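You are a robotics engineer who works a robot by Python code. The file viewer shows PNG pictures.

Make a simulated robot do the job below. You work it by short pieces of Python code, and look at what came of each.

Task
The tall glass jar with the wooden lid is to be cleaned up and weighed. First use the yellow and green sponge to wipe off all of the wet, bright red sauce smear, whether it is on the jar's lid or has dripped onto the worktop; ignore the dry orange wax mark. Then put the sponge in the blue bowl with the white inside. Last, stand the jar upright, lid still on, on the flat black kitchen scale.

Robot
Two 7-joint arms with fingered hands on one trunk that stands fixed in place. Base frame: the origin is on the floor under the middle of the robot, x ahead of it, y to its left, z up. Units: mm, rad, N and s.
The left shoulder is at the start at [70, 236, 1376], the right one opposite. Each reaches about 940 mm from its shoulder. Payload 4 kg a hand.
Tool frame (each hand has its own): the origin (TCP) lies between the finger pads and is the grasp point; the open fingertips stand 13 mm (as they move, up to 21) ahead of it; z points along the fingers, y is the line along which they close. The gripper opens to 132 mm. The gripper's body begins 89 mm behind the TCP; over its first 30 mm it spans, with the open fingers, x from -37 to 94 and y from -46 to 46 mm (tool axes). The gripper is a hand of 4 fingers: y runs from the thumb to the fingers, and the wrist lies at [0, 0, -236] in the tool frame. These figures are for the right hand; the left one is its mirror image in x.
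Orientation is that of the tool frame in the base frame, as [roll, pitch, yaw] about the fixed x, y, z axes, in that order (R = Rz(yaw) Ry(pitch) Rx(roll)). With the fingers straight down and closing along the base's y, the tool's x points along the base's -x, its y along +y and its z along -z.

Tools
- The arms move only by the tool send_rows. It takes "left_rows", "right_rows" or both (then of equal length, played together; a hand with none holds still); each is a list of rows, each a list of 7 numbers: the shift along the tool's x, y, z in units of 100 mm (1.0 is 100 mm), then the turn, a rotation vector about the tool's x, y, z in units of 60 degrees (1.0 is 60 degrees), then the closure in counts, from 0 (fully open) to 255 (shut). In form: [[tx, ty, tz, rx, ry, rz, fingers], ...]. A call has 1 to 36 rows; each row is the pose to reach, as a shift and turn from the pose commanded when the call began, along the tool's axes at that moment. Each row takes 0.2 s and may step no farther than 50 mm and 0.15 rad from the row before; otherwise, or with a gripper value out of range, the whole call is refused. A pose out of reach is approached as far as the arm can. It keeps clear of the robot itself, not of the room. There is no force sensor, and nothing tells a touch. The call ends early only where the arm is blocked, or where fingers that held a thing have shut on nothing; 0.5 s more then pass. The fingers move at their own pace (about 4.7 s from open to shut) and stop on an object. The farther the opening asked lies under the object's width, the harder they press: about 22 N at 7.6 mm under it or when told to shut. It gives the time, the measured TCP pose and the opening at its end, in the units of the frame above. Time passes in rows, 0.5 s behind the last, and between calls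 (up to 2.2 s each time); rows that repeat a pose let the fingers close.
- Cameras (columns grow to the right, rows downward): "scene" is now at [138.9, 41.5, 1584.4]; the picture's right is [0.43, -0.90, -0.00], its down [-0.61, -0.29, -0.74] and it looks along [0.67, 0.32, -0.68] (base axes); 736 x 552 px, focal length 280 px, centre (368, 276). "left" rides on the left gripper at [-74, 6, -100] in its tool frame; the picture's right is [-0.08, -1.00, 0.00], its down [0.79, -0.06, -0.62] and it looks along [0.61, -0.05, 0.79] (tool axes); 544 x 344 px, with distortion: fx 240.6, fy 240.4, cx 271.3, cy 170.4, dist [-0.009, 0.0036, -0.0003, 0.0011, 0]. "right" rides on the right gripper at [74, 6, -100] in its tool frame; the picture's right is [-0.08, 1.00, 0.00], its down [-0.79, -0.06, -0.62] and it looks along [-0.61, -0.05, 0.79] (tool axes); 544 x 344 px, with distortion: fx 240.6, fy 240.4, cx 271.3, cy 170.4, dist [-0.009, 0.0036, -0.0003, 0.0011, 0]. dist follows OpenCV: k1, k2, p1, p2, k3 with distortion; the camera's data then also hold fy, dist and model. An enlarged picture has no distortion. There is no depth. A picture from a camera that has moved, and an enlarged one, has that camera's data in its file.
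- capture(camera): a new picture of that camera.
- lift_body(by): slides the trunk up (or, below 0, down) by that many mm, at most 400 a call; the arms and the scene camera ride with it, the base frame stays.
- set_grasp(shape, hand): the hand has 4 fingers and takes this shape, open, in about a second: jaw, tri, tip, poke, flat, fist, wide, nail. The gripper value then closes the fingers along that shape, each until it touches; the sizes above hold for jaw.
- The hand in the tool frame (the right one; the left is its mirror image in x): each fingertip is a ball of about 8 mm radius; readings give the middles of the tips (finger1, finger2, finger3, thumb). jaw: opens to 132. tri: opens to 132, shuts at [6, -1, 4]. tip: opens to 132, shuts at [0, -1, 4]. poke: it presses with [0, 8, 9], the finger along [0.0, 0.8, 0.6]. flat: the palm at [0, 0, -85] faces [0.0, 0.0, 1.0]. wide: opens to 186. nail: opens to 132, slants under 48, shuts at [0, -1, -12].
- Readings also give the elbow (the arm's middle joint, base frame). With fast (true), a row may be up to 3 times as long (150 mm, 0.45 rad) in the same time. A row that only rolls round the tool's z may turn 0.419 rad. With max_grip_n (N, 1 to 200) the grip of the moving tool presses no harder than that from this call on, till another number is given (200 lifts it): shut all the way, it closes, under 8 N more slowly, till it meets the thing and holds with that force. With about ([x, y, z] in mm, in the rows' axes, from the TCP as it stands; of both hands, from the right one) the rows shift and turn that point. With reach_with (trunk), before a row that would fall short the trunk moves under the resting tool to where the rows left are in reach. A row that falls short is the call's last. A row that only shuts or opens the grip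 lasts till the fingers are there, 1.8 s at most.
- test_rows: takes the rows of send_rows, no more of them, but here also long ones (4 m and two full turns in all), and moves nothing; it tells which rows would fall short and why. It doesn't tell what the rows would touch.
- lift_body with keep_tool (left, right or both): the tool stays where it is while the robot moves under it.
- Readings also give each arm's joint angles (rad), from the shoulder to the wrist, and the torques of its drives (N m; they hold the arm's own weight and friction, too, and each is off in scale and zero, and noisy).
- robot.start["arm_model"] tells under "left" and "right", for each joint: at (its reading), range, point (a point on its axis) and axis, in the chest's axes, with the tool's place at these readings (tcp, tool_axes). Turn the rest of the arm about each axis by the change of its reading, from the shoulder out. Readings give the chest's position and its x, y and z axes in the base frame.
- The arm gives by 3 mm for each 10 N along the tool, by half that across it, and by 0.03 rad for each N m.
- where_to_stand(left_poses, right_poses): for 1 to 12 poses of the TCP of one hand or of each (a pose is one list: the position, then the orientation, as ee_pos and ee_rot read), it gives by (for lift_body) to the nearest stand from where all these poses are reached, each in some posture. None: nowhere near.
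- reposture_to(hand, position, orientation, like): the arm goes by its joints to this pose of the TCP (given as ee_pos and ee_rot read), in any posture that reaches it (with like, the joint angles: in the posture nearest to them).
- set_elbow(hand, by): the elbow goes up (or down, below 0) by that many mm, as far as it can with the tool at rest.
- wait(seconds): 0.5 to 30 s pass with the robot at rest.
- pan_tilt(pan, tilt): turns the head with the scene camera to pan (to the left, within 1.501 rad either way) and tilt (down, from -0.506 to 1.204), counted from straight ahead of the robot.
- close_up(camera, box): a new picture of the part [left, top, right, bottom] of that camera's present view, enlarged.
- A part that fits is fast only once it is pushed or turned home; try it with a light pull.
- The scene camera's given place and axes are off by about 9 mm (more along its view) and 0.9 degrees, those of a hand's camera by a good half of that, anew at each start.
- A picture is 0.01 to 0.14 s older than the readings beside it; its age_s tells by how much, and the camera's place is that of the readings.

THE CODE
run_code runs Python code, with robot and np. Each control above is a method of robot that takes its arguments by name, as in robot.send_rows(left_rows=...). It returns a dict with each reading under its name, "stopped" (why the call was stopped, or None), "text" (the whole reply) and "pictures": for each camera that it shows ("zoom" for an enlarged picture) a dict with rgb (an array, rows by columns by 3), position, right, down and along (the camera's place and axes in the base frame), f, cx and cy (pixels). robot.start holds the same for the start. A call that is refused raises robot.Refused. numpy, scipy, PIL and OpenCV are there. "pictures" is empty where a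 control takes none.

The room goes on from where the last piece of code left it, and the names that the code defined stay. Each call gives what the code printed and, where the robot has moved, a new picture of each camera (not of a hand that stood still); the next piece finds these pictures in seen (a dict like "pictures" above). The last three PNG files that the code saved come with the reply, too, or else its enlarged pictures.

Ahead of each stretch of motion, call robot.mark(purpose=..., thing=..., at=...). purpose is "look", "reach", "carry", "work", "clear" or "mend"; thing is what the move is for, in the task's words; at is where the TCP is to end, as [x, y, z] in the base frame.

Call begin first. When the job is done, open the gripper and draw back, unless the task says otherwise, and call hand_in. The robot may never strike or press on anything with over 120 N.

Request:
begin()

```text
The code runs in /workdir/runs/start0.
time_s: 0.0
left_ee_pos: [393.6, 477.0, 1348.2]
left_ee_rot: [-3.141, -0.001, -3.14]
left_width: 131.7
left_shape: jaw
left_fingertips: [[-22.7, 74.2, 5.5], [0.1, 73.6, 4.8], [23.1, 74.4, 4.4], [-0.3, -75.6, 3.7]]
left_joint angles: [2.429, -0.211, 1.653, 1.81, 1.461, 0.838, -1.611]
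left_joint torques: [13.08, -4.84, -5.97, -5.44, -0.05, 0.08, 0.03]
left_elbow: [296.7, 196.0, 1634.8]
right_ee_pos: [483.9, -30.7, 1339.2]
right_ee_rot: [3.14, 0.0, 3.14]
right_width: 132.0
right_shape: jaw
right_fingertips: [[24.2, 74.0, 4.5], [-0.8, 74.0, 4.8], [-22.6, 73.3, 5.3], [0.3, -75.3, 3.5]]
right_joint angles: [2.416, 0.199, -1.881, 1.587, -1.461, 0.819, 1.3]
right_joint torques: [16.8, 2.33, 7.07, -5.01, 0.25, -0.06, -0.09]
right_elbow: [305.0, -274.1, 1627.6]
trunk travel left (down, up): [-855.0, 85.0]
chest position: [3.7, 1.4, 1376.2]
chest axes: [[1.0, 0.0004, -0.0032], [-0.0004, 1.0, -0.0008], [0.0032, 0.0008, 1.0]]
head pan, tilt: [0.447, 0.738]
at 0 s; pictures: scene, right, left
```

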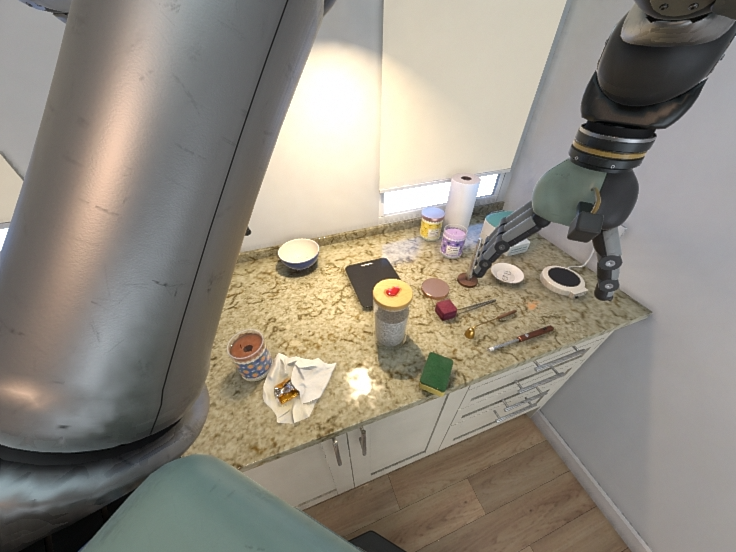

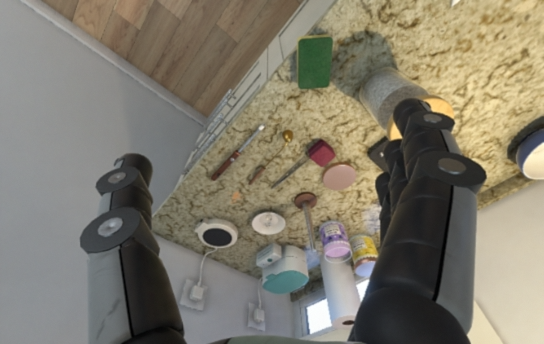

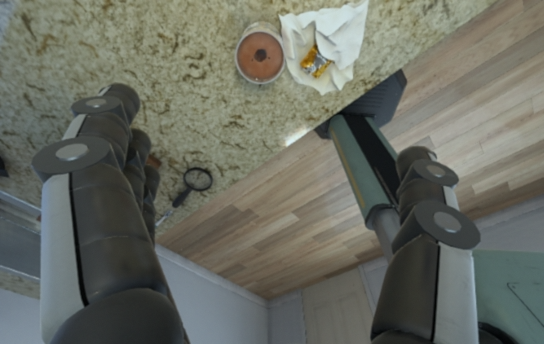

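```python
import json
from PIL import Image
S=robot.start
print(S.keys())
for k,p in S['pictures'].items():
    print(k,{a:(b if a!='rgb' else b.shape) for a,b in p.items()})
print(S['arm_model'])
z1=robot.close_up(camera='scene',box=[330,240,470,410])
z2=robot.close_up(camera='scene',box=[260,220,420,330])
z3=robot.close_up(camera='scene',box=[350,265,440,355])
print({a:(b if a!='rgb' else b.shape) for a,b in z1['pictures']['zoom'].items()})
```

```text
dict_keys(['stopped', 'text', 'time_s', 'left_ee_pos', 'left_ee_rot', 'left_width', 'left_shape', 'left_fingertips', 'left_joint angles', 'left_joint torques', 'left_elbow', 'right_ee_pos', 'right_ee_rot', 'right_width', 'right_shape', 'right_fingertips', 'right_joint angles', 'right_joint torques', 'right_elbow', 'trunk travel left (down, up)', 'chest position', 'chest axes', 'head pan, tilt', 'pictures', 'arm_model'])
scene {'position': array([ 138.9,   41.5, 1584.4]), 'right': array([ 4.317e-01, -9.020e-01, -6.000e-04]), 'down': array([-0.6094, -0.2911, -0.7375]), 'along': array([ 0.665 ,  0.3188, -0.6753]), 'f': 280.2, 'cx': 368.0, 'cy': 276.0, 'age_s': 0.042, 'rgb': (552, 736, 3)}
right {'position': array([ 412.6,  -26.8, 1439.3]), 'right': array([ 7.730e-02,  9.971e-01, -5.000e-04]), 'down': array([ 0.7859, -0.0606,  0.6154]), 'along': array([ 0.6134, -0.048 , -0.7883]), 'f': 240.6, 'cx': 271.3, 'cy': 170.4, 'fy': 240.4, 'dist': array([-0.009 ,  0.0036, -0.0003,  0.0011,  0.    ]), 'model': 'radial', 'age_s': 0.019, 'rgb': (344, 544, 3)}
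left {'position': array([ 467.2,  482.8, 1449.1]), 'right': array([ 0.0769, -0.997 ,  0.0012]), 'down': array([-0.7851, -0.0598,  0.6165]), 'along': array([-0.6146, -0.0483, -0.7873]), 'f': 240.6, 'cx': 271.3, 'cy': 170.4, 'fy': 240.4, 'dist': array([-0.009 ,  0.0036, -0.0003,  0.0011,  0.    ]), 'model': 'radial', 'age_s': 0.035, 'rgb': (344, 544, 3)}
{'left': {'at': [2.43037, -0.21136, 1.653, 1.81026, 1.46014, 0.83723, -1.61111], 'range': [[-1.15192, 2.96706], [-0.40143, 2.56563], [-2.56563, 2.56563], [0.03491, 2.51327], [-1.46608, 1.46608], [-2.00713, 2.00713], [-3.00197, 3.00197]], 'point': [[65.6, 161.1, 0.6], [65.6, 234.4, 0.7], [131.8, 212.4, 78.1], [292.7, 191.8, 261.9], [325.3, 471.8, 265.0], [383.8, 474.3, 212.8], [384.1, 474.3, 157.8]], 'axis': [[0.0, -1.0, -0.0008], [-0.7596, -0.0005, 0.6504], [-0.6359, 0.2105, -0.7425], [-0.7458, 0.0797, 0.6613], [-0.6648, -0.0266, -0.7466], [-0.0406, 0.9992, 0.0006], [-0.0055, -0.0008, 1.0]], 'slides': [False, False, False, False, False, False, False], 'tcp': [385.1, 474.4, -23.6], 'tool_axes': [[-1.0, -0.0004, -0.0055], [-0.0004, 1.0, 0.0008], [0.0055, 0.0008, -1.0]]}, 'right': {'at': [2.41571, 0.19967, -1.88164, 1.5872, -1.46067, 0.81908, 1.29975], 'range': [[-1.15192, 2.96706], [-0.40143, 2.56563], [-2.56563, 2.56563], [0.03491, 2.51327], [-1.46608, 1.46608], [-2.00713, 2.00713], [-3.00197, 3.00197]], 'point': [[65.6, -163.4, 0.4], [65.6, -236.7, 0.3], [133.1, -257.4, 76.9], [301.8, -276.5, 253.7], [418.6, -19.9, 256.7], [474.2, -35.2, 203.4], [474.5, -35.1, 148.4]], 'axis': [[0.0, -1.0, -0.0008], [0.7501, 0.0006, -0.6613], [0.6482, -0.199, 0.735], [-0.6741, 0.2992, 0.6754], [0.6539, -0.1837, 0.734], [0.2674, 0.9636, 0.0029], [0.0057, 0.0014, -1.0]], 'slides': [False, False, False, False, False, False, False], 'tcp': [475.5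, -34.8, -33.0], 'tool_axes': [[-1.0, -0.0004, -0.0057], [-0.0004, 1.0, 0.0014], [0.0057, 0.0014, -1.0]]}}
{'position': array([ 138.9,   41.5, 1584.4]), 'right': array([ 4.317e-01, -9.020e-01, -6.000e-04]), 'down': array([-0.6094, -0.2911, -0.7375]), 'along': array([ 0.665 ,  0.3188, -0.6753]), 'f': 909.8, 'cx': 264.1, 'cy': 116.9, 'age_s': 0.042, 'rgb': (552, 736, 3)}
at 0 s; pictures: 002_zoom.png, 003_zoom.png, 004_zoom.png
```

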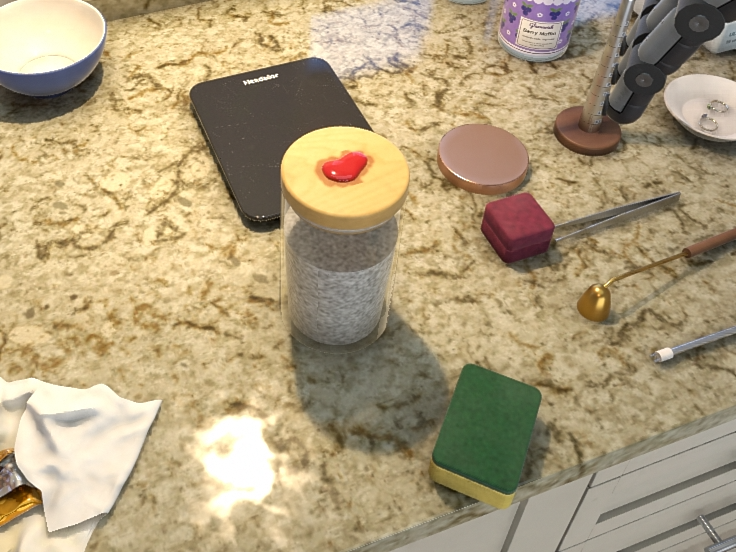

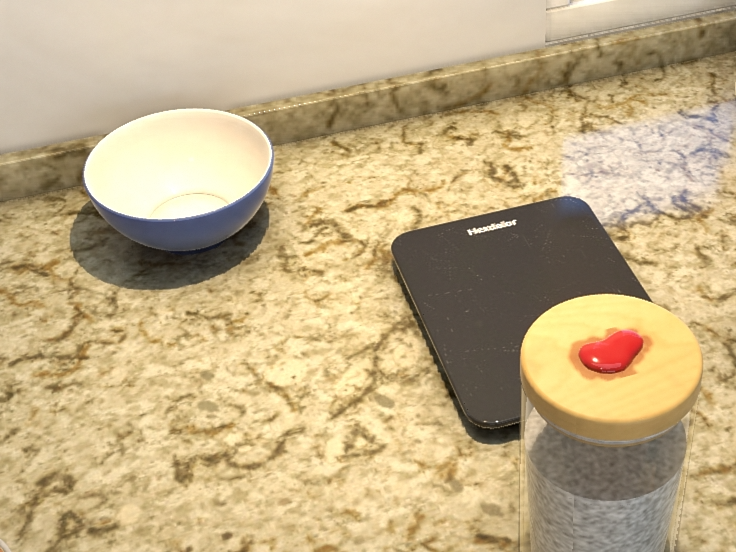

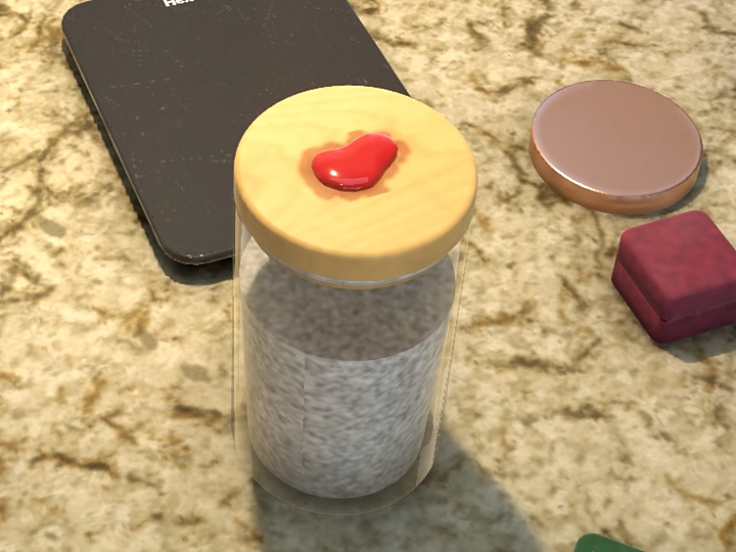

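```python
z4=robot.close_up(camera='scene',box=[440,250,620,385])
z5=robot.close_up(camera='right',box=[280,10,470,150])
z6=robot.close_up(camera='right',box=[190,110,400,250])
```

```text
at 0 s; pictures: 005_zoom.png, 006_zoom.png, 007_zoom.png
```

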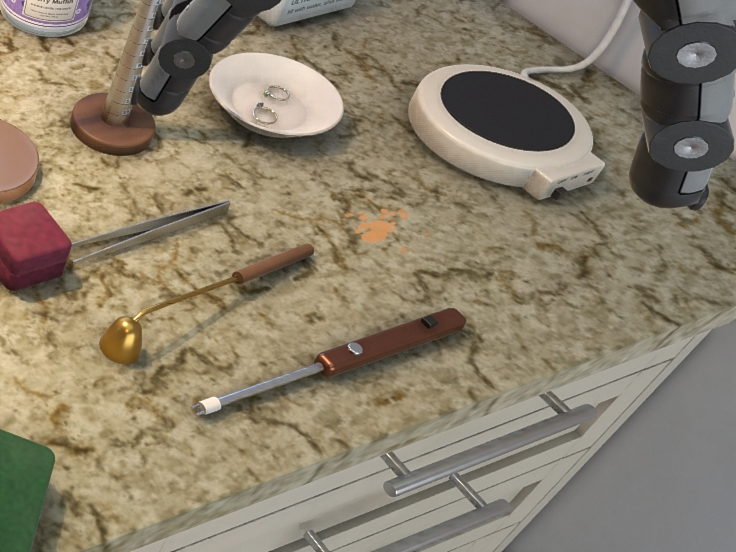

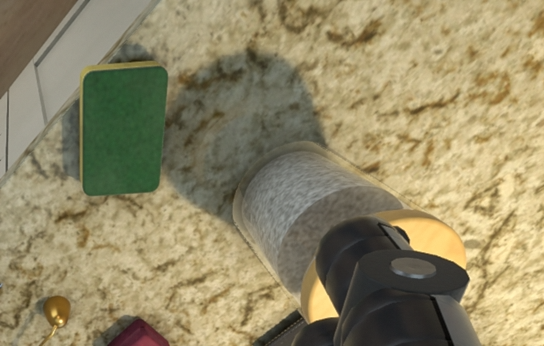

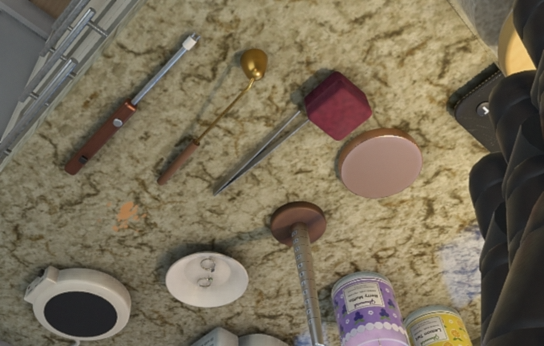

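```python
z7=robot.close_up(camera='scene',box=[400,340,480,400])
z8=robot.close_up(camera='scene',box=[190,270,400,480])
z9=robot.close_up(camera='right',box=[275,20,365,100])
```

```text
at 0 s; pictures: 008_zoom.png, 009_zoom.png, 010_zoom.png
```

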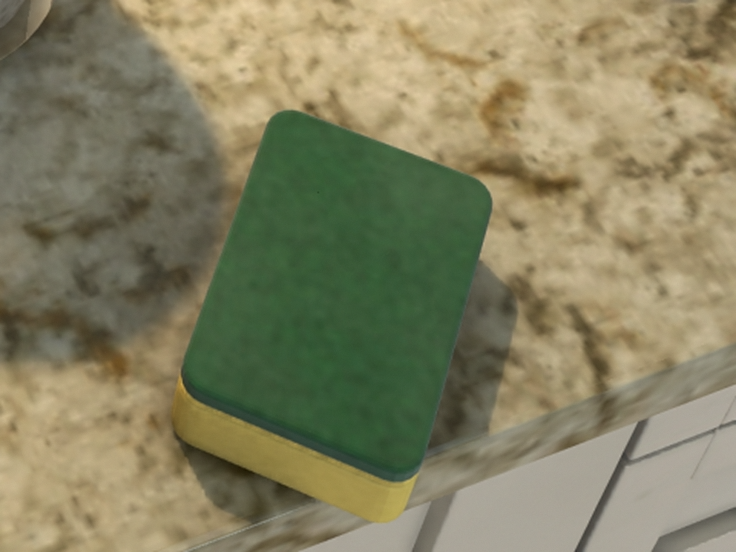

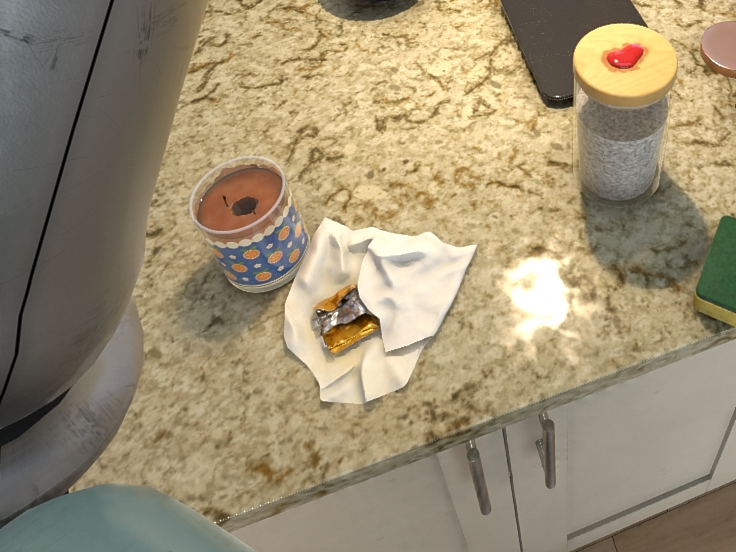

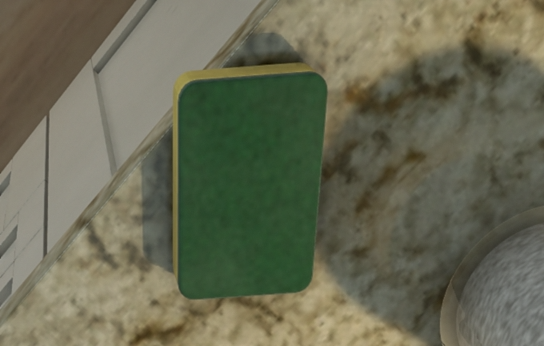

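```python
import cv2
from scipy.spatial.transform import Rotation as Rot
np.set_printoptions(precision=3,suppress=True,linewidth=160)
def Z(z): return z['pictures']['zoom']
def ray(p,u,v):
    if 'dist' in p and p.get('dist') is not None:
        K=np.array([[p['f'],0,p['cx']],[0,p.get('fy',p['f']),p['cy']],[0,0,1]])
        x,y=cv2.undistortPoints(np.array([[[u,v]]],float),K,np.array(p['dist'],float))[0,0]
    else:
        x=(u-p['cx'])/p['f']; y=(v-p['cy'])/p.get('fy',p['f'])
    d=np.array(p['along'])+x*np.array(p['right'])+y*np.array(p['down'])
    return np.array(p['position'],float),d/np.linalg.norm(d)
def tri(*rs):
    A=np.zeros((3,3));b=np.zeros(3)
    for o,d in rs:
        M=np.eye(3)-np.outer(d,d);A+=M;b+=M@o
    X=np.linalg.solve(A,b)
    return X,[round(float(np.linalg.norm(np.cross(X-o,d))),1) for o,d in rs]
def onz(p,u,v,z):
    o,d=ray(p,u,v);return o+d*(z-o[2])/d[2]
def proj(p,X):
    X=np.atleast_2d(X)-np.array(p['position'])
    x=X@np.array(p['right']);y=X@np.array(p['down']);z=X@np.array(p['along'])
    return np.c_[p['cx']+p['f']*x/z,p['cy']+p.get('fy',p['f'])*y/z]
for n,a,b in [('FL',(277,103),(311,293)),('FR',(497,187),(178,299)),('NR',(412,485),(177,80)),('NL',(178,388),(329,70))]:
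    print(n,tri(ray(Z(z7),*a),ray(Z(z9),*b)))
for n,a,b in [('wax',(377,231),(126,212)),('ltip',(208,405),(190,43)),('lbtn',(355,348),(118,122)),('tw end',(228,205),(214,192)),('snuf end',(311,249),(162,181)),('ring',(276,93),(207,279)),('warm',(507,110),(78,309))]:
    print(n,tri(ray(Z(z4),*a),ray(Z(z6),*b)))
print('compact',tri(ray(Z(z3),617,138),ray(Z(z6),381,166)))
zl=robot.close_up(camera='left',box=[215,0,385,110])
```

```text
FL (array([596.959,  77.788, 920.492]), [6.2, 6.2])
FR (array([596.143,  12.204, 920.086]), [5.1, 5.1])
NR (array([498.155,  12.562, 921.394]), [4.9, 4.9])
NL (array([497.769,  77.454, 923.564]), [6.8, 6.8])
wax (array([ 999.141, -201.089,  821.017]), [1.3, 1.3])
ltip (array([701.533, -78.071, 884.054]), [3.9, 3.9])
lbtn (array([ 795.154, -169.189,  886.354]), [2.5, 2.5])
tw end (array([924.735, -69.495, 869.031]), [3.4, 3.4])
snuf end (array([ 896.993, -134.28 ,  874.135]), [4.2, 4.2])
ring (array([1101.028,  -93.255,  863.789]), [3.5, 3.5])
warm (array([1076.395, -265.053,  927.174]), [2.8, 2.8])
compact (array([868.911, 131.944, 898.156]), [5.5, 5.5])
at 0 s; pictures: 011_zoom.png
```

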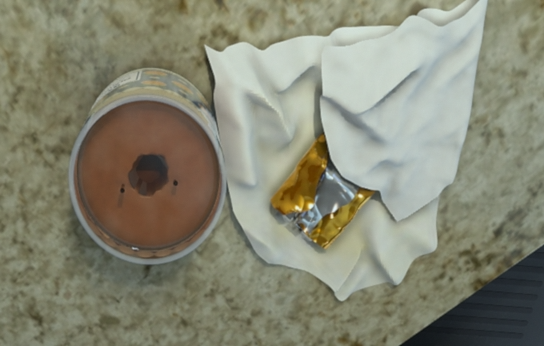

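```python
def tiles(cam,boxes):
    return [Z(robot.close_up(camera=cam,box=list(b))) for b in boxes]
def ortho(ps,z,x0=200,x1=1300,y0=-400,y1=900,res=1.0):
    xs=np.arange(x1,x0,-res);ys=np.arange(y1,y0,-res)
    Y,X=np.meshgrid(ys,xs)
    P=np.c_[X.ravel(),Y.ravel(),np.full(X.size,z)]
    out=np.zeros(X.shape+(3,),np.uint8);m=np.zeros(X.shape,bool)
    for p in ps:
        uv=proj(p,P).astype(np.float32)-0.5
        dz=((P-p['position'])@p['along']).reshape(X.shape)
        u=uv[:,0].reshape(X.shape);v=uv[:,1].reshape(X.shape)
        h,w=p['rgb'].shape[:2]
        ok=(u>1)&(u<w-2)&(v>1)&(v<h-2)&(dz>0)
        im=cv2.remap(np.ascontiguousarray(p['rgb']),u,v,cv2.INTER_LINEAR)
        out[ok]=im[ok];m|=ok
    return out,m
sc_t=tiles('scene',[(x,y,x+160,y+120) for x in (190,340,490) for y in (215,325)]+[(190,400,350,520)])
r_t=tiles('right',[(x,y,x+190,y+120) for x in (160,340) for y in (0,110)])
l_t=tiles('left',[(x,y,x+190,y+120) for x in (0,140,310) for y in (0,110)])
os_,ms=ortho(sc_t,890);or_,mr=ortho(r_t,890);ol,ml=ortho(l_t,890)
Image.fromarray(os_).save('os.png');Image.fromarray(or_).save('or.png');Image.fromarray(ol).save('ol.png')
```

```text
at 0 s; pictures: os.png, or.png, ol.png
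```

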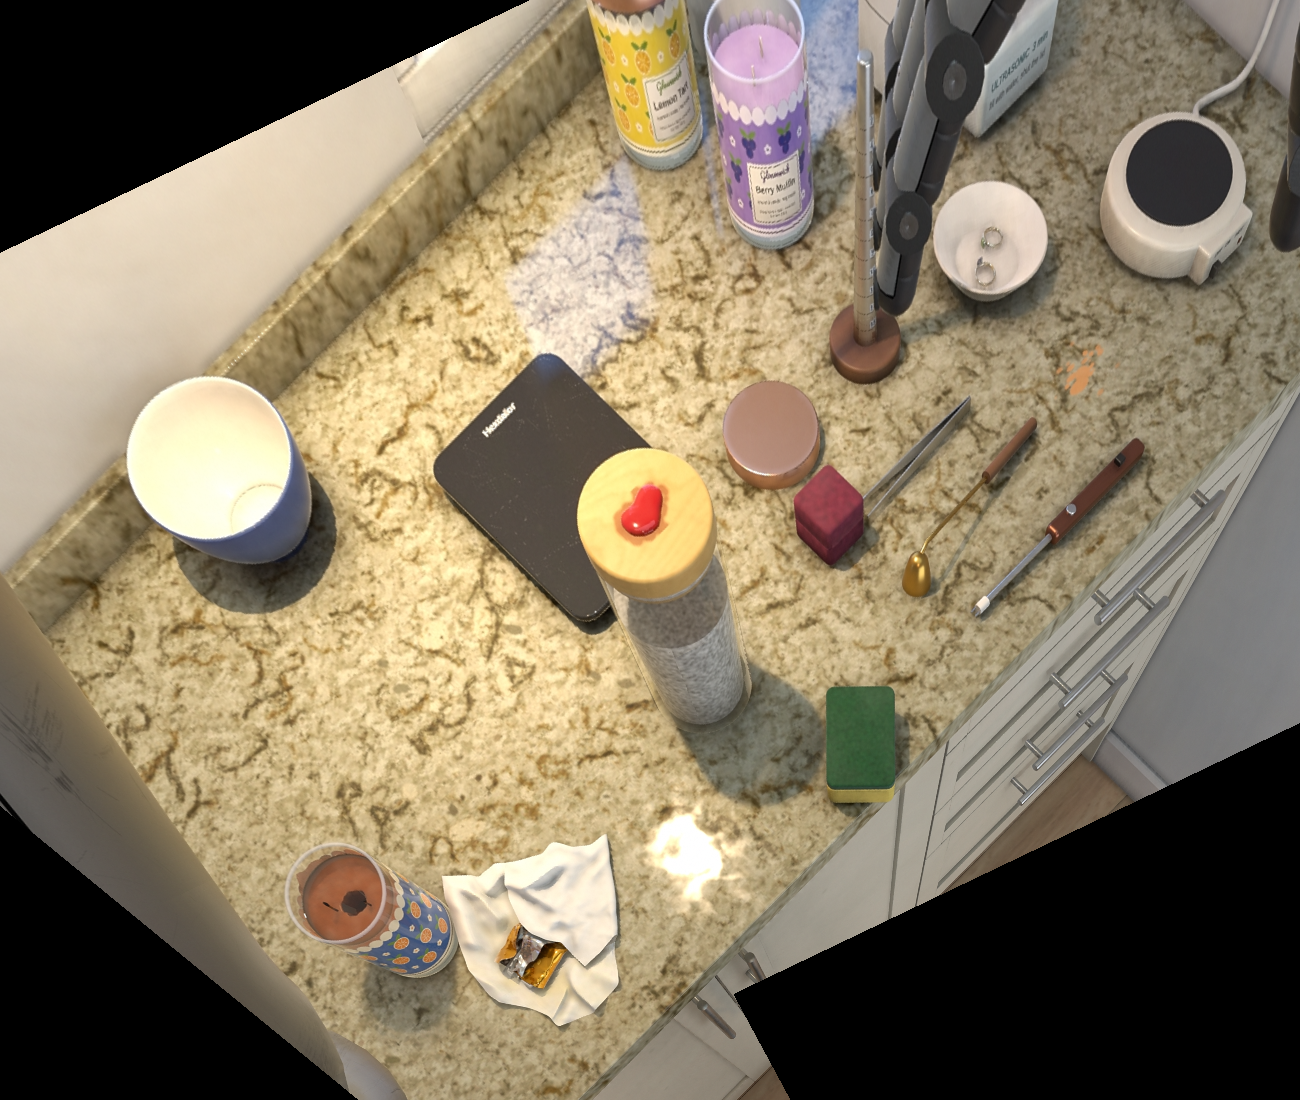

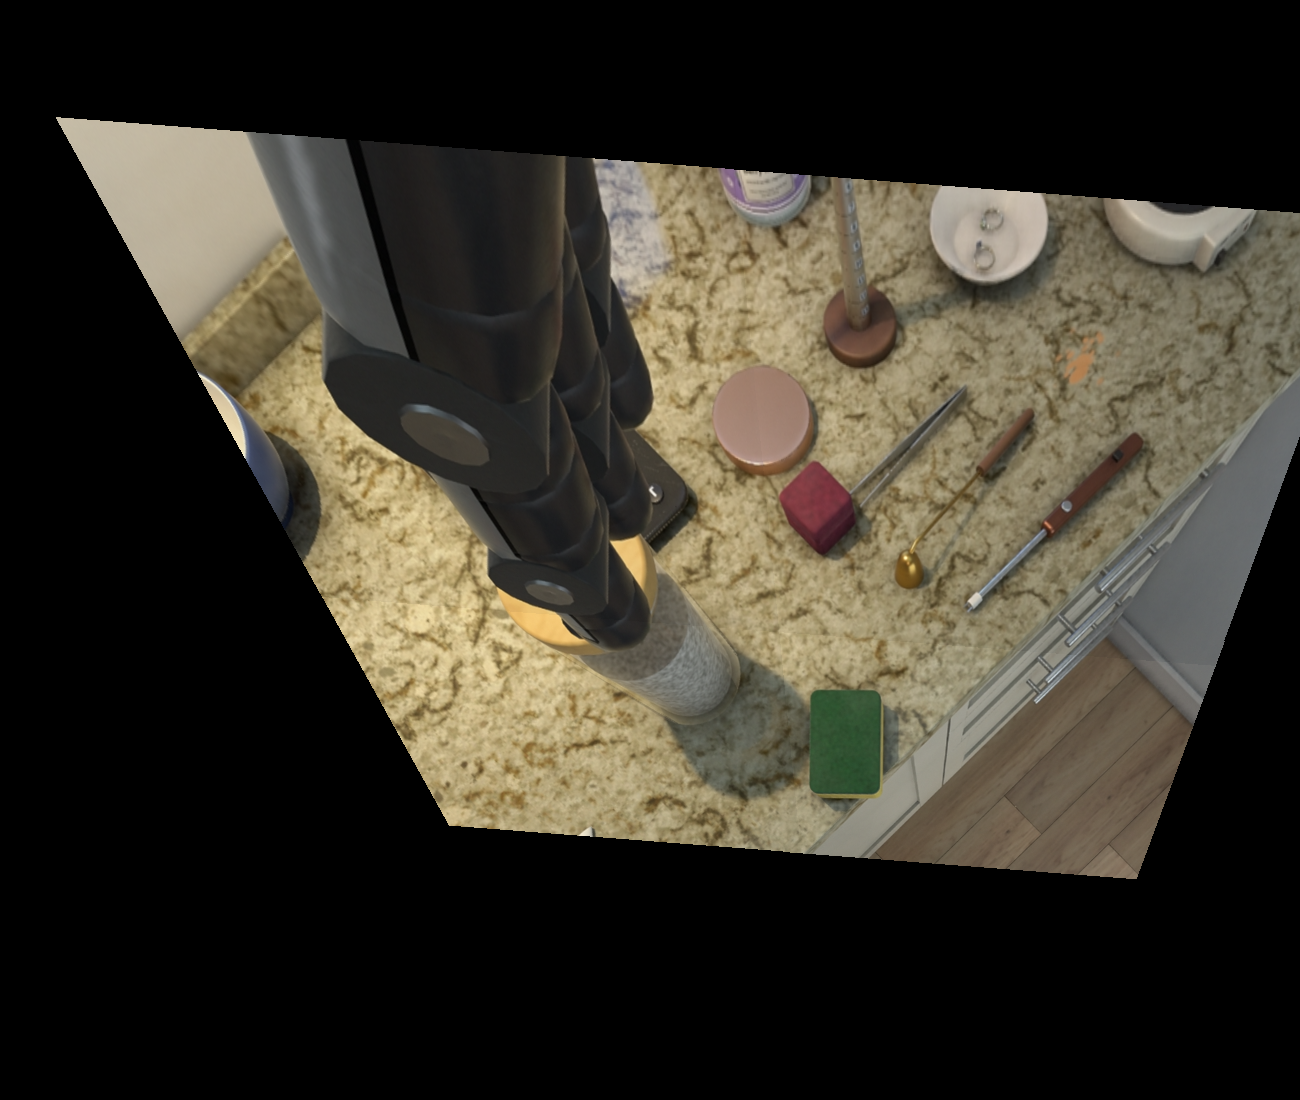

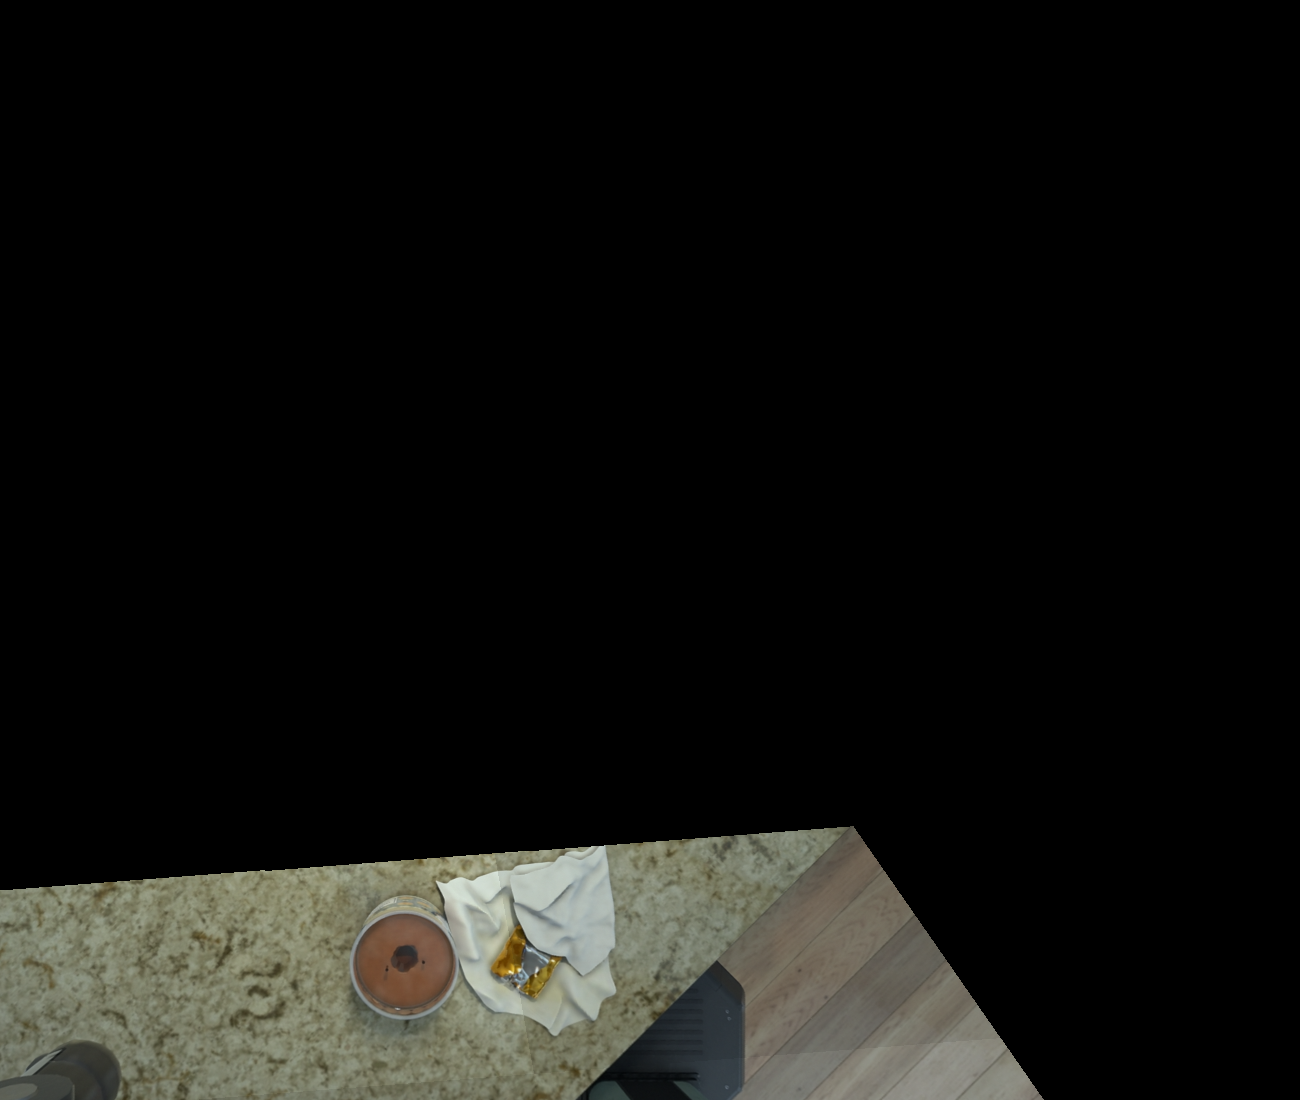

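```python
from scipy.optimize import least_squares
def hp(im):
    g=cv2.cvtColor(im,cv2.COLOR_RGB2GRAY).astype(np.float32)
    g=np.log(g+10)
    return cv2.GaussianBlur(g,(0,0),1.5)-cv2.GaussianBlur(g,(0,0),10)
def match(a,ma,b,mb,z,x1=1300,y1=900,r=20,s=30,step=20,th=0.75):
    A=hp(a);B=hp(b);out=[]
    H,W=A.shape
    for i in range(r+s,H-r-s,step):
        for j in range(r+s,W-r-s,step):
            if not(ma[i-r:i+r+1,j-r:j+r+1].all() and mb[i-r:i+r+1,j-r:j+r+1].all()):continue
            c=cv2.matchTemplate(B[i-r-s:i+r+s+1,j-r-s:j+r+s+1],A[i-r:i+r+1,j-r:j+r+1],cv2.TM_CCOEFF_NORMED)
            _,mx,_,(u,v)=cv2.minMaxLoc(c)
            if mx<th or u in(0,2*s) or v in(0,2*s):continue
            cxx=c[v,u-1]-2*mx+c[v,u+1];cyy=c[v-1,u]-2*mx+c[v+1,u]
            cxy=(c[v+1,u+1]+c[v-1,u-1]-c[v+1,u-1]-c[v-1,u+1])/4
            ev=np.linalg.eigvalsh(-np.array([[cxx,cxy],[cxy,cyy]]))
            if ev[0]<0.02: continue
            du=-(c[v,u+1]-c[v,u-1])/2/cxx;dv=-(c[v+1,u]-c[v-1,u])/2/cyy
            out.append([x1-i,y1-j,z,x1-(i+v+dv-s),y1-(j+u+du-s),z])
    return np.array(out).reshape(-1,6)
def camR(p):
    M=np.c_[p['right'],p['down'],p['along']];U,_,V=np.linalg.svd(M);return U@V
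OBS=[] # (camA, poseA, dirsA(cam frame), camB, poseB, dirsB)
def addobs(ca,pa,cb,pb,m):
    da=(m[:,:3]-pa['position'])@camR(pa);db=(m[:,3:]-pb['position'])@camR(pb)
    OBS.append((ca,(np.array(pa['position']),camR(pa)),da,cb,(np.array(pb['position']),camR(pb)),db))
m1=match(os_,ms,or_,mr,890);m2=match(os_,ms,ol,ml,890,s=20,step=12)
print(len(m1),len(m2))
addobs('scene',sc_t[0],'right',r_t[0],m1);addobs('scene',sc_t[0],'left',l_t[0],m2)
IDX={'scene':0,'right':6,'left':12}
SIG=np.r_[5,5,8,[0.009]*3,3,3,4.5,[0.005]*3,3,3,4.5,[0.005]*3]
def cor(c,pose,x):
    e=x[IDX[c]:IDX[c]+6];o,R=pose
    return o+R@e[:3],R@Rot.from_rotvec(e[3:]).as_matrix()
def hit(c,pose,d,x):
    o,R=cor(c,pose,x);D=d@R.T
    return (o+D*((x[18]-o[2])/D[:,2])[:,None])[:,:2]
def res(x):
    r=[x[:18]/SIG]
    for ca,pa,da,cb,pb,db in OBS:
        e=(hit(ca,pa,da,x)-hit(cb,pb,db,x))/0.6
        n=np.linalg.norm(e,axis=1,keepdims=True)+1e-9
        r.append((e/n*np.sqrt(np.log1p(n**2))).ravel())
    return np.concatenate(r)
def solve(x0):
    s=least_squares(res,x0,x_scale=np.r_[SIG,5])
    C=np.linalg.inv(s.jac.T@s.jac)
    print(s.x[:18].reshape(3,6)*[1,1,1,57.3,57.3,57.3],'h',s.x[18],'+-',np.sqrt(C[18,18]))
    for ca,pa,da,cb,pb,db in OBS:
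        print(ca,cb,len(da),np.percentile(np.linalg.norm(hit(ca,pa,da,s.x)-hit(cb,pb,db,s.x),axis=1),[25,50,75,90]))
    return s.x
CAL=solve(np.r_[np.zeros(18),890])
def C(c,p):
    q=dict(p);o,R=cor(c,(np.array(p['position']),camR(p)),CAL)
    q['position']=o;q['right'],q['down'],q['along']=R.T
    return q
for n,a,b in [('FL',(277,103),(311,293)),('FR',(497,187),(178,299)),('NR',(412,485),(177,80)),('NL',(178,388),(329,70))]:
    print(n,tri(ray(C('scene',Z(z7)),*a),ray(C('right',Z(z9)),*b)))
```

```text
560 147
[[-10.385  -4.71    4.893   0.604   0.315   0.482]
 [  0.47    0.073  -2.733   0.372   0.567  -0.104]
 [  4.652  -1.434   2.594   0.201   0.37    0.267]] h 914.4342483710083 +- 4.989514343091691
scene right 560 [0.152 0.258 0.5   1.065]
scene left 147 [0.199 0.392 0.588 1.089]
FL (array([587.109,  84.118, 944.016]), [0.3, 0.3])
FR (array([585.258,  20.734, 945.35 ]), [0.4, 0.4])
NR (array([492.077,  21.267, 943.521]), [1.0, 1.0])
NL (array([492.129,  84.221, 944.589]), [0.4, 0.4])
at 0 s; pictures: none, as the robot has not moved
```

```python
H=CAL[18]
def circ(c,r,z,n=360):
    t=np.linspace(0,2*np.pi,n);return np.c_[c[0]+r*np.cos(t),c[1]+r*np.sin(t),np.full(n,z)]
def fitc(P):
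    P=np.array(P)[:,:2]
    s=least_squares(lambda x:np.linalg.norm(P-x[:2],axis=1)-x[2],np.r_[P.mean(0),40]);return s.x,np.abs(s.fun).max()
p3=C('scene',Z(z3));p5=C('right',Z(z5));p2=C('scene',Z(z2))
base_pts=[(234,445),(250,478),(290,506),(335,515),(380,506),(415,486),(437,455)]
print('base',fitc([onz(p3,u,v,H+2) for u,v in base_pts]))
print('base r',fitc([onz(p5,u,v,H+2) for u,v in [(233,210),(240,182),(262,156),(297,141),(322,146)]]))
lid_pts=[(235,165),(250,128),(295,97),(350,86),(410,96),(455,127),(477,175)]
lid_r=[(466,262),(455,232),(430,216)]
for z in (1070,1080,1090,1100,1110,1120):
    f=fitc([onz(p3,u,v,z) for u,v in lid_pts])
    print(z,f,[np.linalg.norm(onz(p5,u,v,z)[:2]-f[0][:2]).round(1) for u,v in lid_r])
bowl_pts=[(84,178),(105,138),(150,115),(195,108),(245,119),(273,155),(255,192),(215,213),(165,221),(115,212)]
for z in (970,980,990): print('bowl rim',z,fitc([onz(p2,u,v,z) for u,v in bowl_pts]))
print('bowl foot front',onz(p2,190,253,H))
for u,v in [(386,235),(580,192),(470,432)]: print('scale',onz(p2,u,v,H+18))
za=robot.close_up(camera='right',box=[350,120,410,180])
zb=robot.close_up(camera='right',box=[480,100,544,190])
zc=robot.close_up(camera='scene',box=[338,250,412,318])
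```

```text
base (array([611.794, 207.563,  49.414]), np.float64(0.9575414655097845))
base r (array([608.894, 204.879,  46.785]), np.float64(0.4196765923945236))
1070 (array([630.042, 212.467,  50.656]), np.float64(0.8331216295985939)) [np.float64(61.1), np.float64(62.1), np.float64(62.8)]
1080 (array([620.529, 209.383,  49.672]), np.float64(0.8169311807532225)) [np.float64(55.0), np.float64(55.5), np.float64(56.6)]
1090 (array([611.016, 206.3  ,  48.687]), np.float64(0.8007407317144626)) [np.float64(49.0), np.float64(48.9), np.float64(50.6)]
1100 (array([601.504, 203.216,  47.703]), np.float64(0.7845502832980387)) [np.float64(43.0), np.float64(42.3), np.float64(44.7)]
1110 (array([591.991, 200.133,  46.719]), np.float64(0.7683598341746887)) [np.float64(37.3), np.float64(35.7), np.float64(38.9)]
1120 (array([582.478, 197.049,  45.734]), np.float64(0.7521693857640201)) [np.float64(31.8), np.float64(29.2), np.float64(33.5)]
bowl rim 970 (array([783.288, 634.661,  74.733]), np.float64(1.4368127452622446))
bowl rim 980 (array([772.829, 625.209,  73.517]), np.float64(1.4134338188845987))
bowl rim 990 (array([762.371, 615.758,  72.301]), np.float64(1.3900548911334027))
bowl foot front [744.015 608.283 914.434]
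scale [810.937 465.509 932.434]
scale [926.133 347.403 932.434]
scale [653.506 315.328 932.434]
at 0 s; pictures: 029_zoom.png, 030_zoom.png, 031_zoom.png
```

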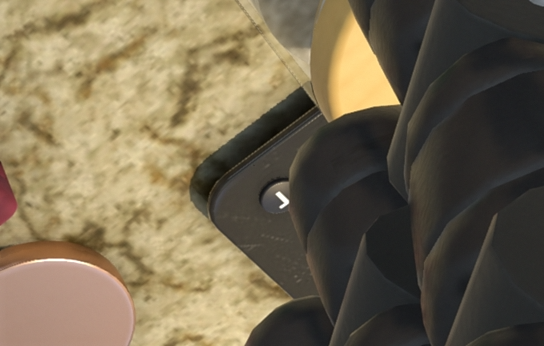

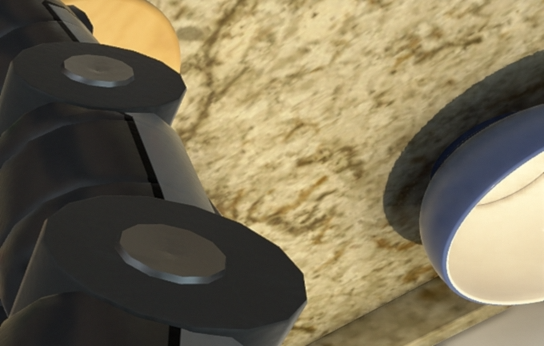

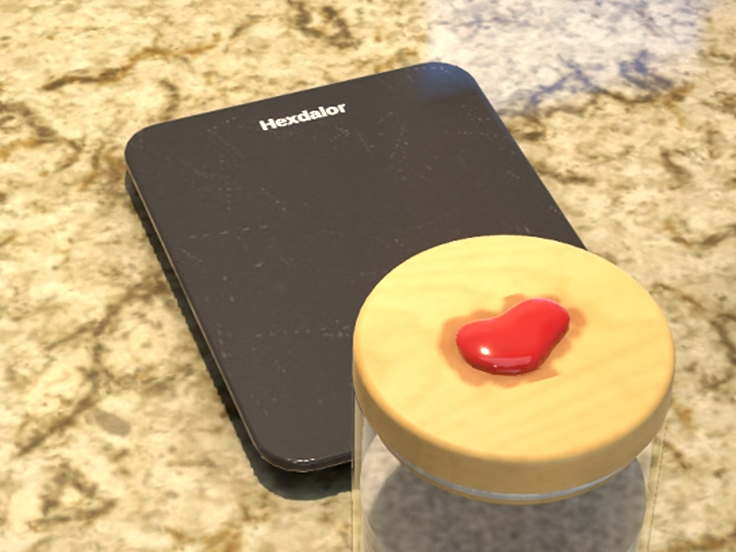

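```python
AM=S['arm_model']
def fk(h,q,chest=None):
    m=AM[h];R=np.eye(3);t=np.zeros(3);pts=[]
    for i in range(7):
        p=np.array(m['point'][i]);a=np.array(m['axis'][i]);a=a/np.linalg.norm(a)
        pts.append(R@p+t)
        Ri=Rot.from_rotvec(a*(q[i]-m['at'][i])).as_matrix()
        t=R@(p-Ri@p)+t;R=R@Ri
    c=np.array(S['chest position'] if chest is None else chest);Rc=np.array(S['chest axes']).T
    return Rc@(R@np.array(m['tcp'])+t)+c,Rc@R@np.array(m['tool_axes']).T,np.array(pts)@Rc.T+c
def RM(e): return Rot.from_euler('xyz',e).as_matrix()
def EU(R): return Rot.from_matrix(R).as_euler('xyz')
def Rz(d): return Rot.from_euler('z',d,degrees=True).as_matrix()
def Ry(d): return Rot.from_euler('y',d,degrees=True).as_matrix()
DOWN=np.diag([-1.,1,-1])
def tool(yaw,up,roll=0): # up: degrees the fingers are raised from straight down, toward heading yaw
    return Rz(yaw)@Ry(-up)@DOWN@Rz(roll)
def pose(p,R): return [float(v) for v in np.r_[p,EU(R)]]
def row(p0,R0,p,R,g): return [float(v) for v in np.r_[R0.T@(np.array(p)-p0)/100,Rot.from_matrix(R0.T@R).as_rotvec()/(np.pi/3),g]]
CMD={h:[np.array(S[h+'_ee_pos']),RM(S[h+'_ee_rot']),0] for h in('left','right')}
def test(h,*ps):
    r=robot.test_rows(**{h+'_rows':[row(CMD[h][0],CMD[h][1],p,R,CMD[h][2]) for p,R in ps]});return r
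print(fk('left',S['left_joint angles']))
r=test('left',([539,52,1100],DOWN),([539,52,940],DOWN),([539,52,1140],DOWN),([610,206,1120],DOWN),([773,625,1060],tool(30,45)),([773,625,990],tool(30,45)));print(r)
for nm,R in [('camup',tool(45,88,180)),('camdown',tool(45,70,0))]:
    print(nm,test('right',(np.array([610,206,1000])-R[:,2]*120,R),([610,206,1000],R))['text'])
    print(robot.where_to_stand(right_poses=[pose([610,206,1000],R),pose([795,336,1030],R)])['text'])
for up in (25,30,35,40,45):
    print(up,robot.where_to_stand(left_poses=[pose([773,625,980],tool(30,up))])['text'])
```

```text
(array([ 388.324,  475.832, 1350.542]), array([[-1.   , -0.   ,  0.   ],
       [-0.   ,  1.   , -0.001],
       [-0.   , -0.001, -1.   ]]), array([[  69.237,  162.527, 1376.461],
       [  69.209,  235.827, 1376.503],
       [ 135.776,  213.952, 1453.623],
       [ 297.528,  193.651, 1636.709],
       [ 330.012,  473.669, 1639.414],
       [ 388.276,  476.083, 1586.946],
       [ 388.285,  476.001, 1531.945]]))
{'stopped': None, 'text': "left hand would fall short: row 1, 2, 3, 4, 5 (row 1: the arm would meet the robot's body; short by 324.0 mm and 0.0 rad; another posture of the arm reaches the last pose; with reach_with the robot looks for a place from which the rows are in reach)\nleft fingertips at the last pose, as now bent (base frame): [[753.0, 697.0, 1005.0], [739.0, 689.0, 988.0], [724.0, 681.0, 972.0], [813.0, 559.0, 989.0]]", 'left hand would fall short': "row 1, 2, 3, 4, 5 (row 1: the arm would meet the robot's body; short by 324.0 mm and 0.0 rad; another posture of the arm reaches the last pose; with reach_with the robot looks for a place from which the rows are in reach)", 'left fingertips at the last pose, as now bent (base frame)': [[753.0, 697.0, 1005.0], [739.0, 689.0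, 988.0], [724.0, 681.0, 972.0], [813.0, 559.0, 989.0]], 'pictures': {}}
camup every row is in reach
right fingertips at the last pose, as now bent (base frame): [[665.0, 155.0, 1023.0], [664.0, 154.0, 1000.0], [664.0, 154.0, 977.0], [558.0, 259.0, 1000.0]]
by: None
camdown every row is in reach
right fingertips at the last pose, as now bent (base frame): [[554.0, 253.0, 977.0], [559.0, 258.0, 999.0], [565.0, 264.0, 1020.0], [664.0, 153.0, 999.0]]
by: None
25 by: None
30 by: None
35 by: -200.0
40 by: -200.0
45 by: -200.0
at 0 s; pictures: scene
```

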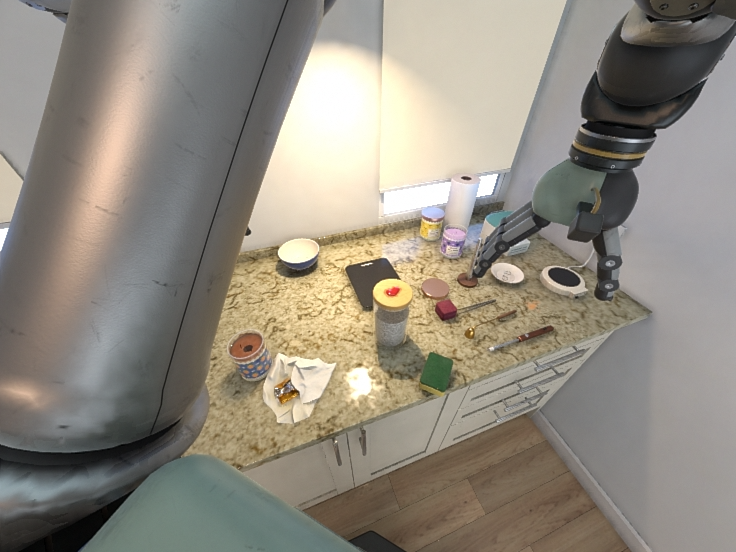

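```python
def ik(h,p,R,q0,chest=None,w=0.5):
    lo,hi=np.array(AM[h]['range']).T
    q0=np.clip(q0,lo+1e-4,hi-1e-4)
    def f(q):
        P,Q,_=fk(h,q,chest)
        return np.r_[P-p,300*Rot.from_matrix(Q@R.T).as_rotvec(),w*(q-q0)]
    s=least_squares(f,q0,bounds=(lo,hi),max_nfev=60)
    return s.x,np.linalg.norm(s.fun[:6])
def follow(h,path,q0,chest=None,every=3):
    q=np.array(q0)
    for i,(p,R) in enumerate(path):
        q,e=ik(h,np.array(p),R,q,chest)
        if i%every==0 or i==len(path)-1: print(i,np.round(p),q.round(2),round(e,1),'elbow',fk(h,q,chest)[2][3].round())
    return q
def slerp(R0,R1,s): return R0@Rot.from_rotvec(s*Rot.from_matrix(R0.T@R1).as_rotvec()).as_matrix()
def line(p0,R0,p1,R1,n): return [(np.array(p0)+(np.array(p1)-np.array(p0))*s,slerp(R0,R1,s)) for s in np.arange(1,n+1)/n]
qL=follow('left',line(CMD['left'][0],DOWN,[539,52,1100],DOWN,15)+line([539,52,1100],DOWN,[539,52,940],DOWN,4),S['left_joint angles'])
for nm,R in [('camup',tool(45,88,180)),('camdown',tool(45,70,0))]:
    print(nm);pp=np.array([610,206,1000])-R[:,2]*220
    follow('right',line(CMD['right'][0],DOWN,pp,R,20)+line(pp,R,[610,206,1000],R,4),S['right_joint angles'])
def test2(L,Rr):
    kw={}
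    for h,ps in (('left',L),('right',Rr)):
        if ps: kw[h+'_rows']=[row(CMD[h][0],CMD[h][1],a[0],a[1],a[2] if len(a)>2 else CMD[h][2]) for a in ps]
    return robot.test_rows(**kw)['text']
print(test2(line(CMD['left'][0],DOWN,[539,52,1100],DOWN,20),line(CMD['right'][0],DOWN,[480,-250,1100],tool(45,70,0),20)))
```

```text
0 [ 403.  449. 1332.] [ 2.4  -0.28  1.69  1.86  1.45  0.79 -1.58] 0.0 elbow [ 304.  169. 1625.]
3 [ 432.  364. 1282.] [ 2.61 -0.4   2.16  2.03  1.04  0.79 -1.56] 0.0 elbow [ 252.  124. 1652.]
6 [ 461.  279. 1232.] [ 2.7  -0.4   2.57  2.07  0.78  0.71 -1.43] 2.0 elbow [ 232.  116. 1660.]
9 [ 491.  194. 1183.] [ 2.49 -0.4   2.57  1.88  0.98  0.65 -1.2 ] 51.6 elbow [ 289.  116. 1619.]
12 [ 520.  109. 1133.] [ 2.2  -0.4   2.57  1.46  1.19  0.68 -0.81] 91.4 elbow [ 348.  116. 1549.]
15 [ 539.   52. 1060.] [ 1.73 -0.4   2.5   0.59  1.47  0.85 -0.06] 98.4 elbow [ 396.  117. 1404.]
18 [539.  52. 940.] [ 1.32 -0.32  1.91  0.03  1.47  0.43  0.26] 78.9 elbow [ 394.  153. 1281.]
camup
0 [ 482.  -27. 1323.] [ 2.34  0.27 -1.84  1.62 -1.4   0.78  1.44] 0.0 elbow [ 322. -297. 1608.]
3 [ 478.  -14. 1273.] [ 2.1   0.51 -1.7   1.8  -1.2   0.63  1.84] 0.0 elbow [ 346. -376. 1535.]
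6 [ 474.   -2. 1223.] [ 1.86  0.72 -1.63  1.99 -0.95  0.43  2.13] 0.0 elbow [ 339. -441. 1455.]
9 [ 469.   10. 1173.] [ 1.6   0.89 -1.63  2.13 -0.65  0.19  2.28] 0.0 elbow [ 312. -486. 1381.]
12 [ 465.   22. 1124.] [ 1.29  0.98 -1.67  2.2  -0.26 -0.04  2.29] 0.0 elbow [ 279. -506. 1313.]
15 [ 460.   34. 1074.] [ 0.95  0.94 -1.72  2.17  0.2  -0.16  2.18] 0.0 elbow [ 254. -497. 1238.]
18 [ 456.   46. 1024.] [ 0.62  0.76 -1.71  2.03  0.65 -0.15  2.11] 0.0 elbow [ 224. -453. 1152.]
21 [ 532.  128. 1004.] [ 0.62  0.44 -1.61  1.68  0.65 -0.18  2.24] 0.0 elbow [ 258. -355. 1108.]
23 [ 610.  206. 1000.] [ 0.7   0.17 -1.54  1.31  0.53 -0.14  2.36] 0.0 elbow [ 293. -262. 1111.]
camdown
0 [ 483.  -26. 1326.] [ 2.38  0.24 -1.85  1.67 -1.4   0.73  1.37] 0.0 elbow [ 312. -287. 1621.]
3 [ 480.  -13. 1286.] [ 2.32  0.34 -1.79  1.93 -1.24  0.45  1.51] 0.0 elbow [ 321. -323. 1602.]
6 [ 477.    1. 1247.] [ 2.26  0.4  -1.79  2.14 -1.13  0.14  1.56] 0.0 elbow [ 330. -342. 1582.]
9 [ 474.   15. 1207.] [ 2.17  0.42 -1.85  2.3  -1.03 -0.21  1.54] 0.0 elbow [ 346. -349. 1556.]
12 [ 471.   28. 1168.] [ 2.04  0.43 -1.94  2.39 -0.91 -0.6   1.4 ] 0.0 elbow [ 368. -352. 1514.]
15 [ 468.   42. 1128.] [ 1.81  0.52 -2.08  2.4  -0.45 -0.96  0.79] 0.0 elbow [ 379. -384. 1435.]
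18 [ 465.   55. 1088.] [ 1.5   0.56 -2.34  2.31  0.66 -0.91 -0.38] 0.0 elbow [ 373. -400. 1332.]
21 [ 537.  133. 1038.] [ 1.37  0.35 -2.21  1.91  0.52 -0.77 -0.23] 0.0 elbow [ 394. -331. 1291.]
23 [ 610.  206. 1000.] [ 1.28  0.13 -2.11  1.48  0.33 -0.61 -0.05] 0.0 elbow [ 398. -254. 1261.]
left hand would fall short: row 8, 9, 10, 11, 12, 13, 14, 15, 16, 17, 18, 19, 20 (row 8: the arm would meet the robot's body; short by 13.0 mm and 0.0 rad; the last pose is in reach with the trunk moved by -400.0 mm; with reach_with the robot looks for a place from which the rows are in reach)
left fingertips at the last pose, as now bent (base frame): [[561.0, 124.0, 1096.0], [538.0, 124.0, 1096.0], [515.0, 124.0, 1096.0], [537.0, -26.0, 1097.0]]
right fingertips at the last pose, as now bent (base frame): [[425.0, -203.0, 1078.0], [430.0, -198.0, 1099.0], [436.0, -192.0, 1121.0], [535.0, -304.0, 1100.0]]
at 0 s; pictures: scene
```

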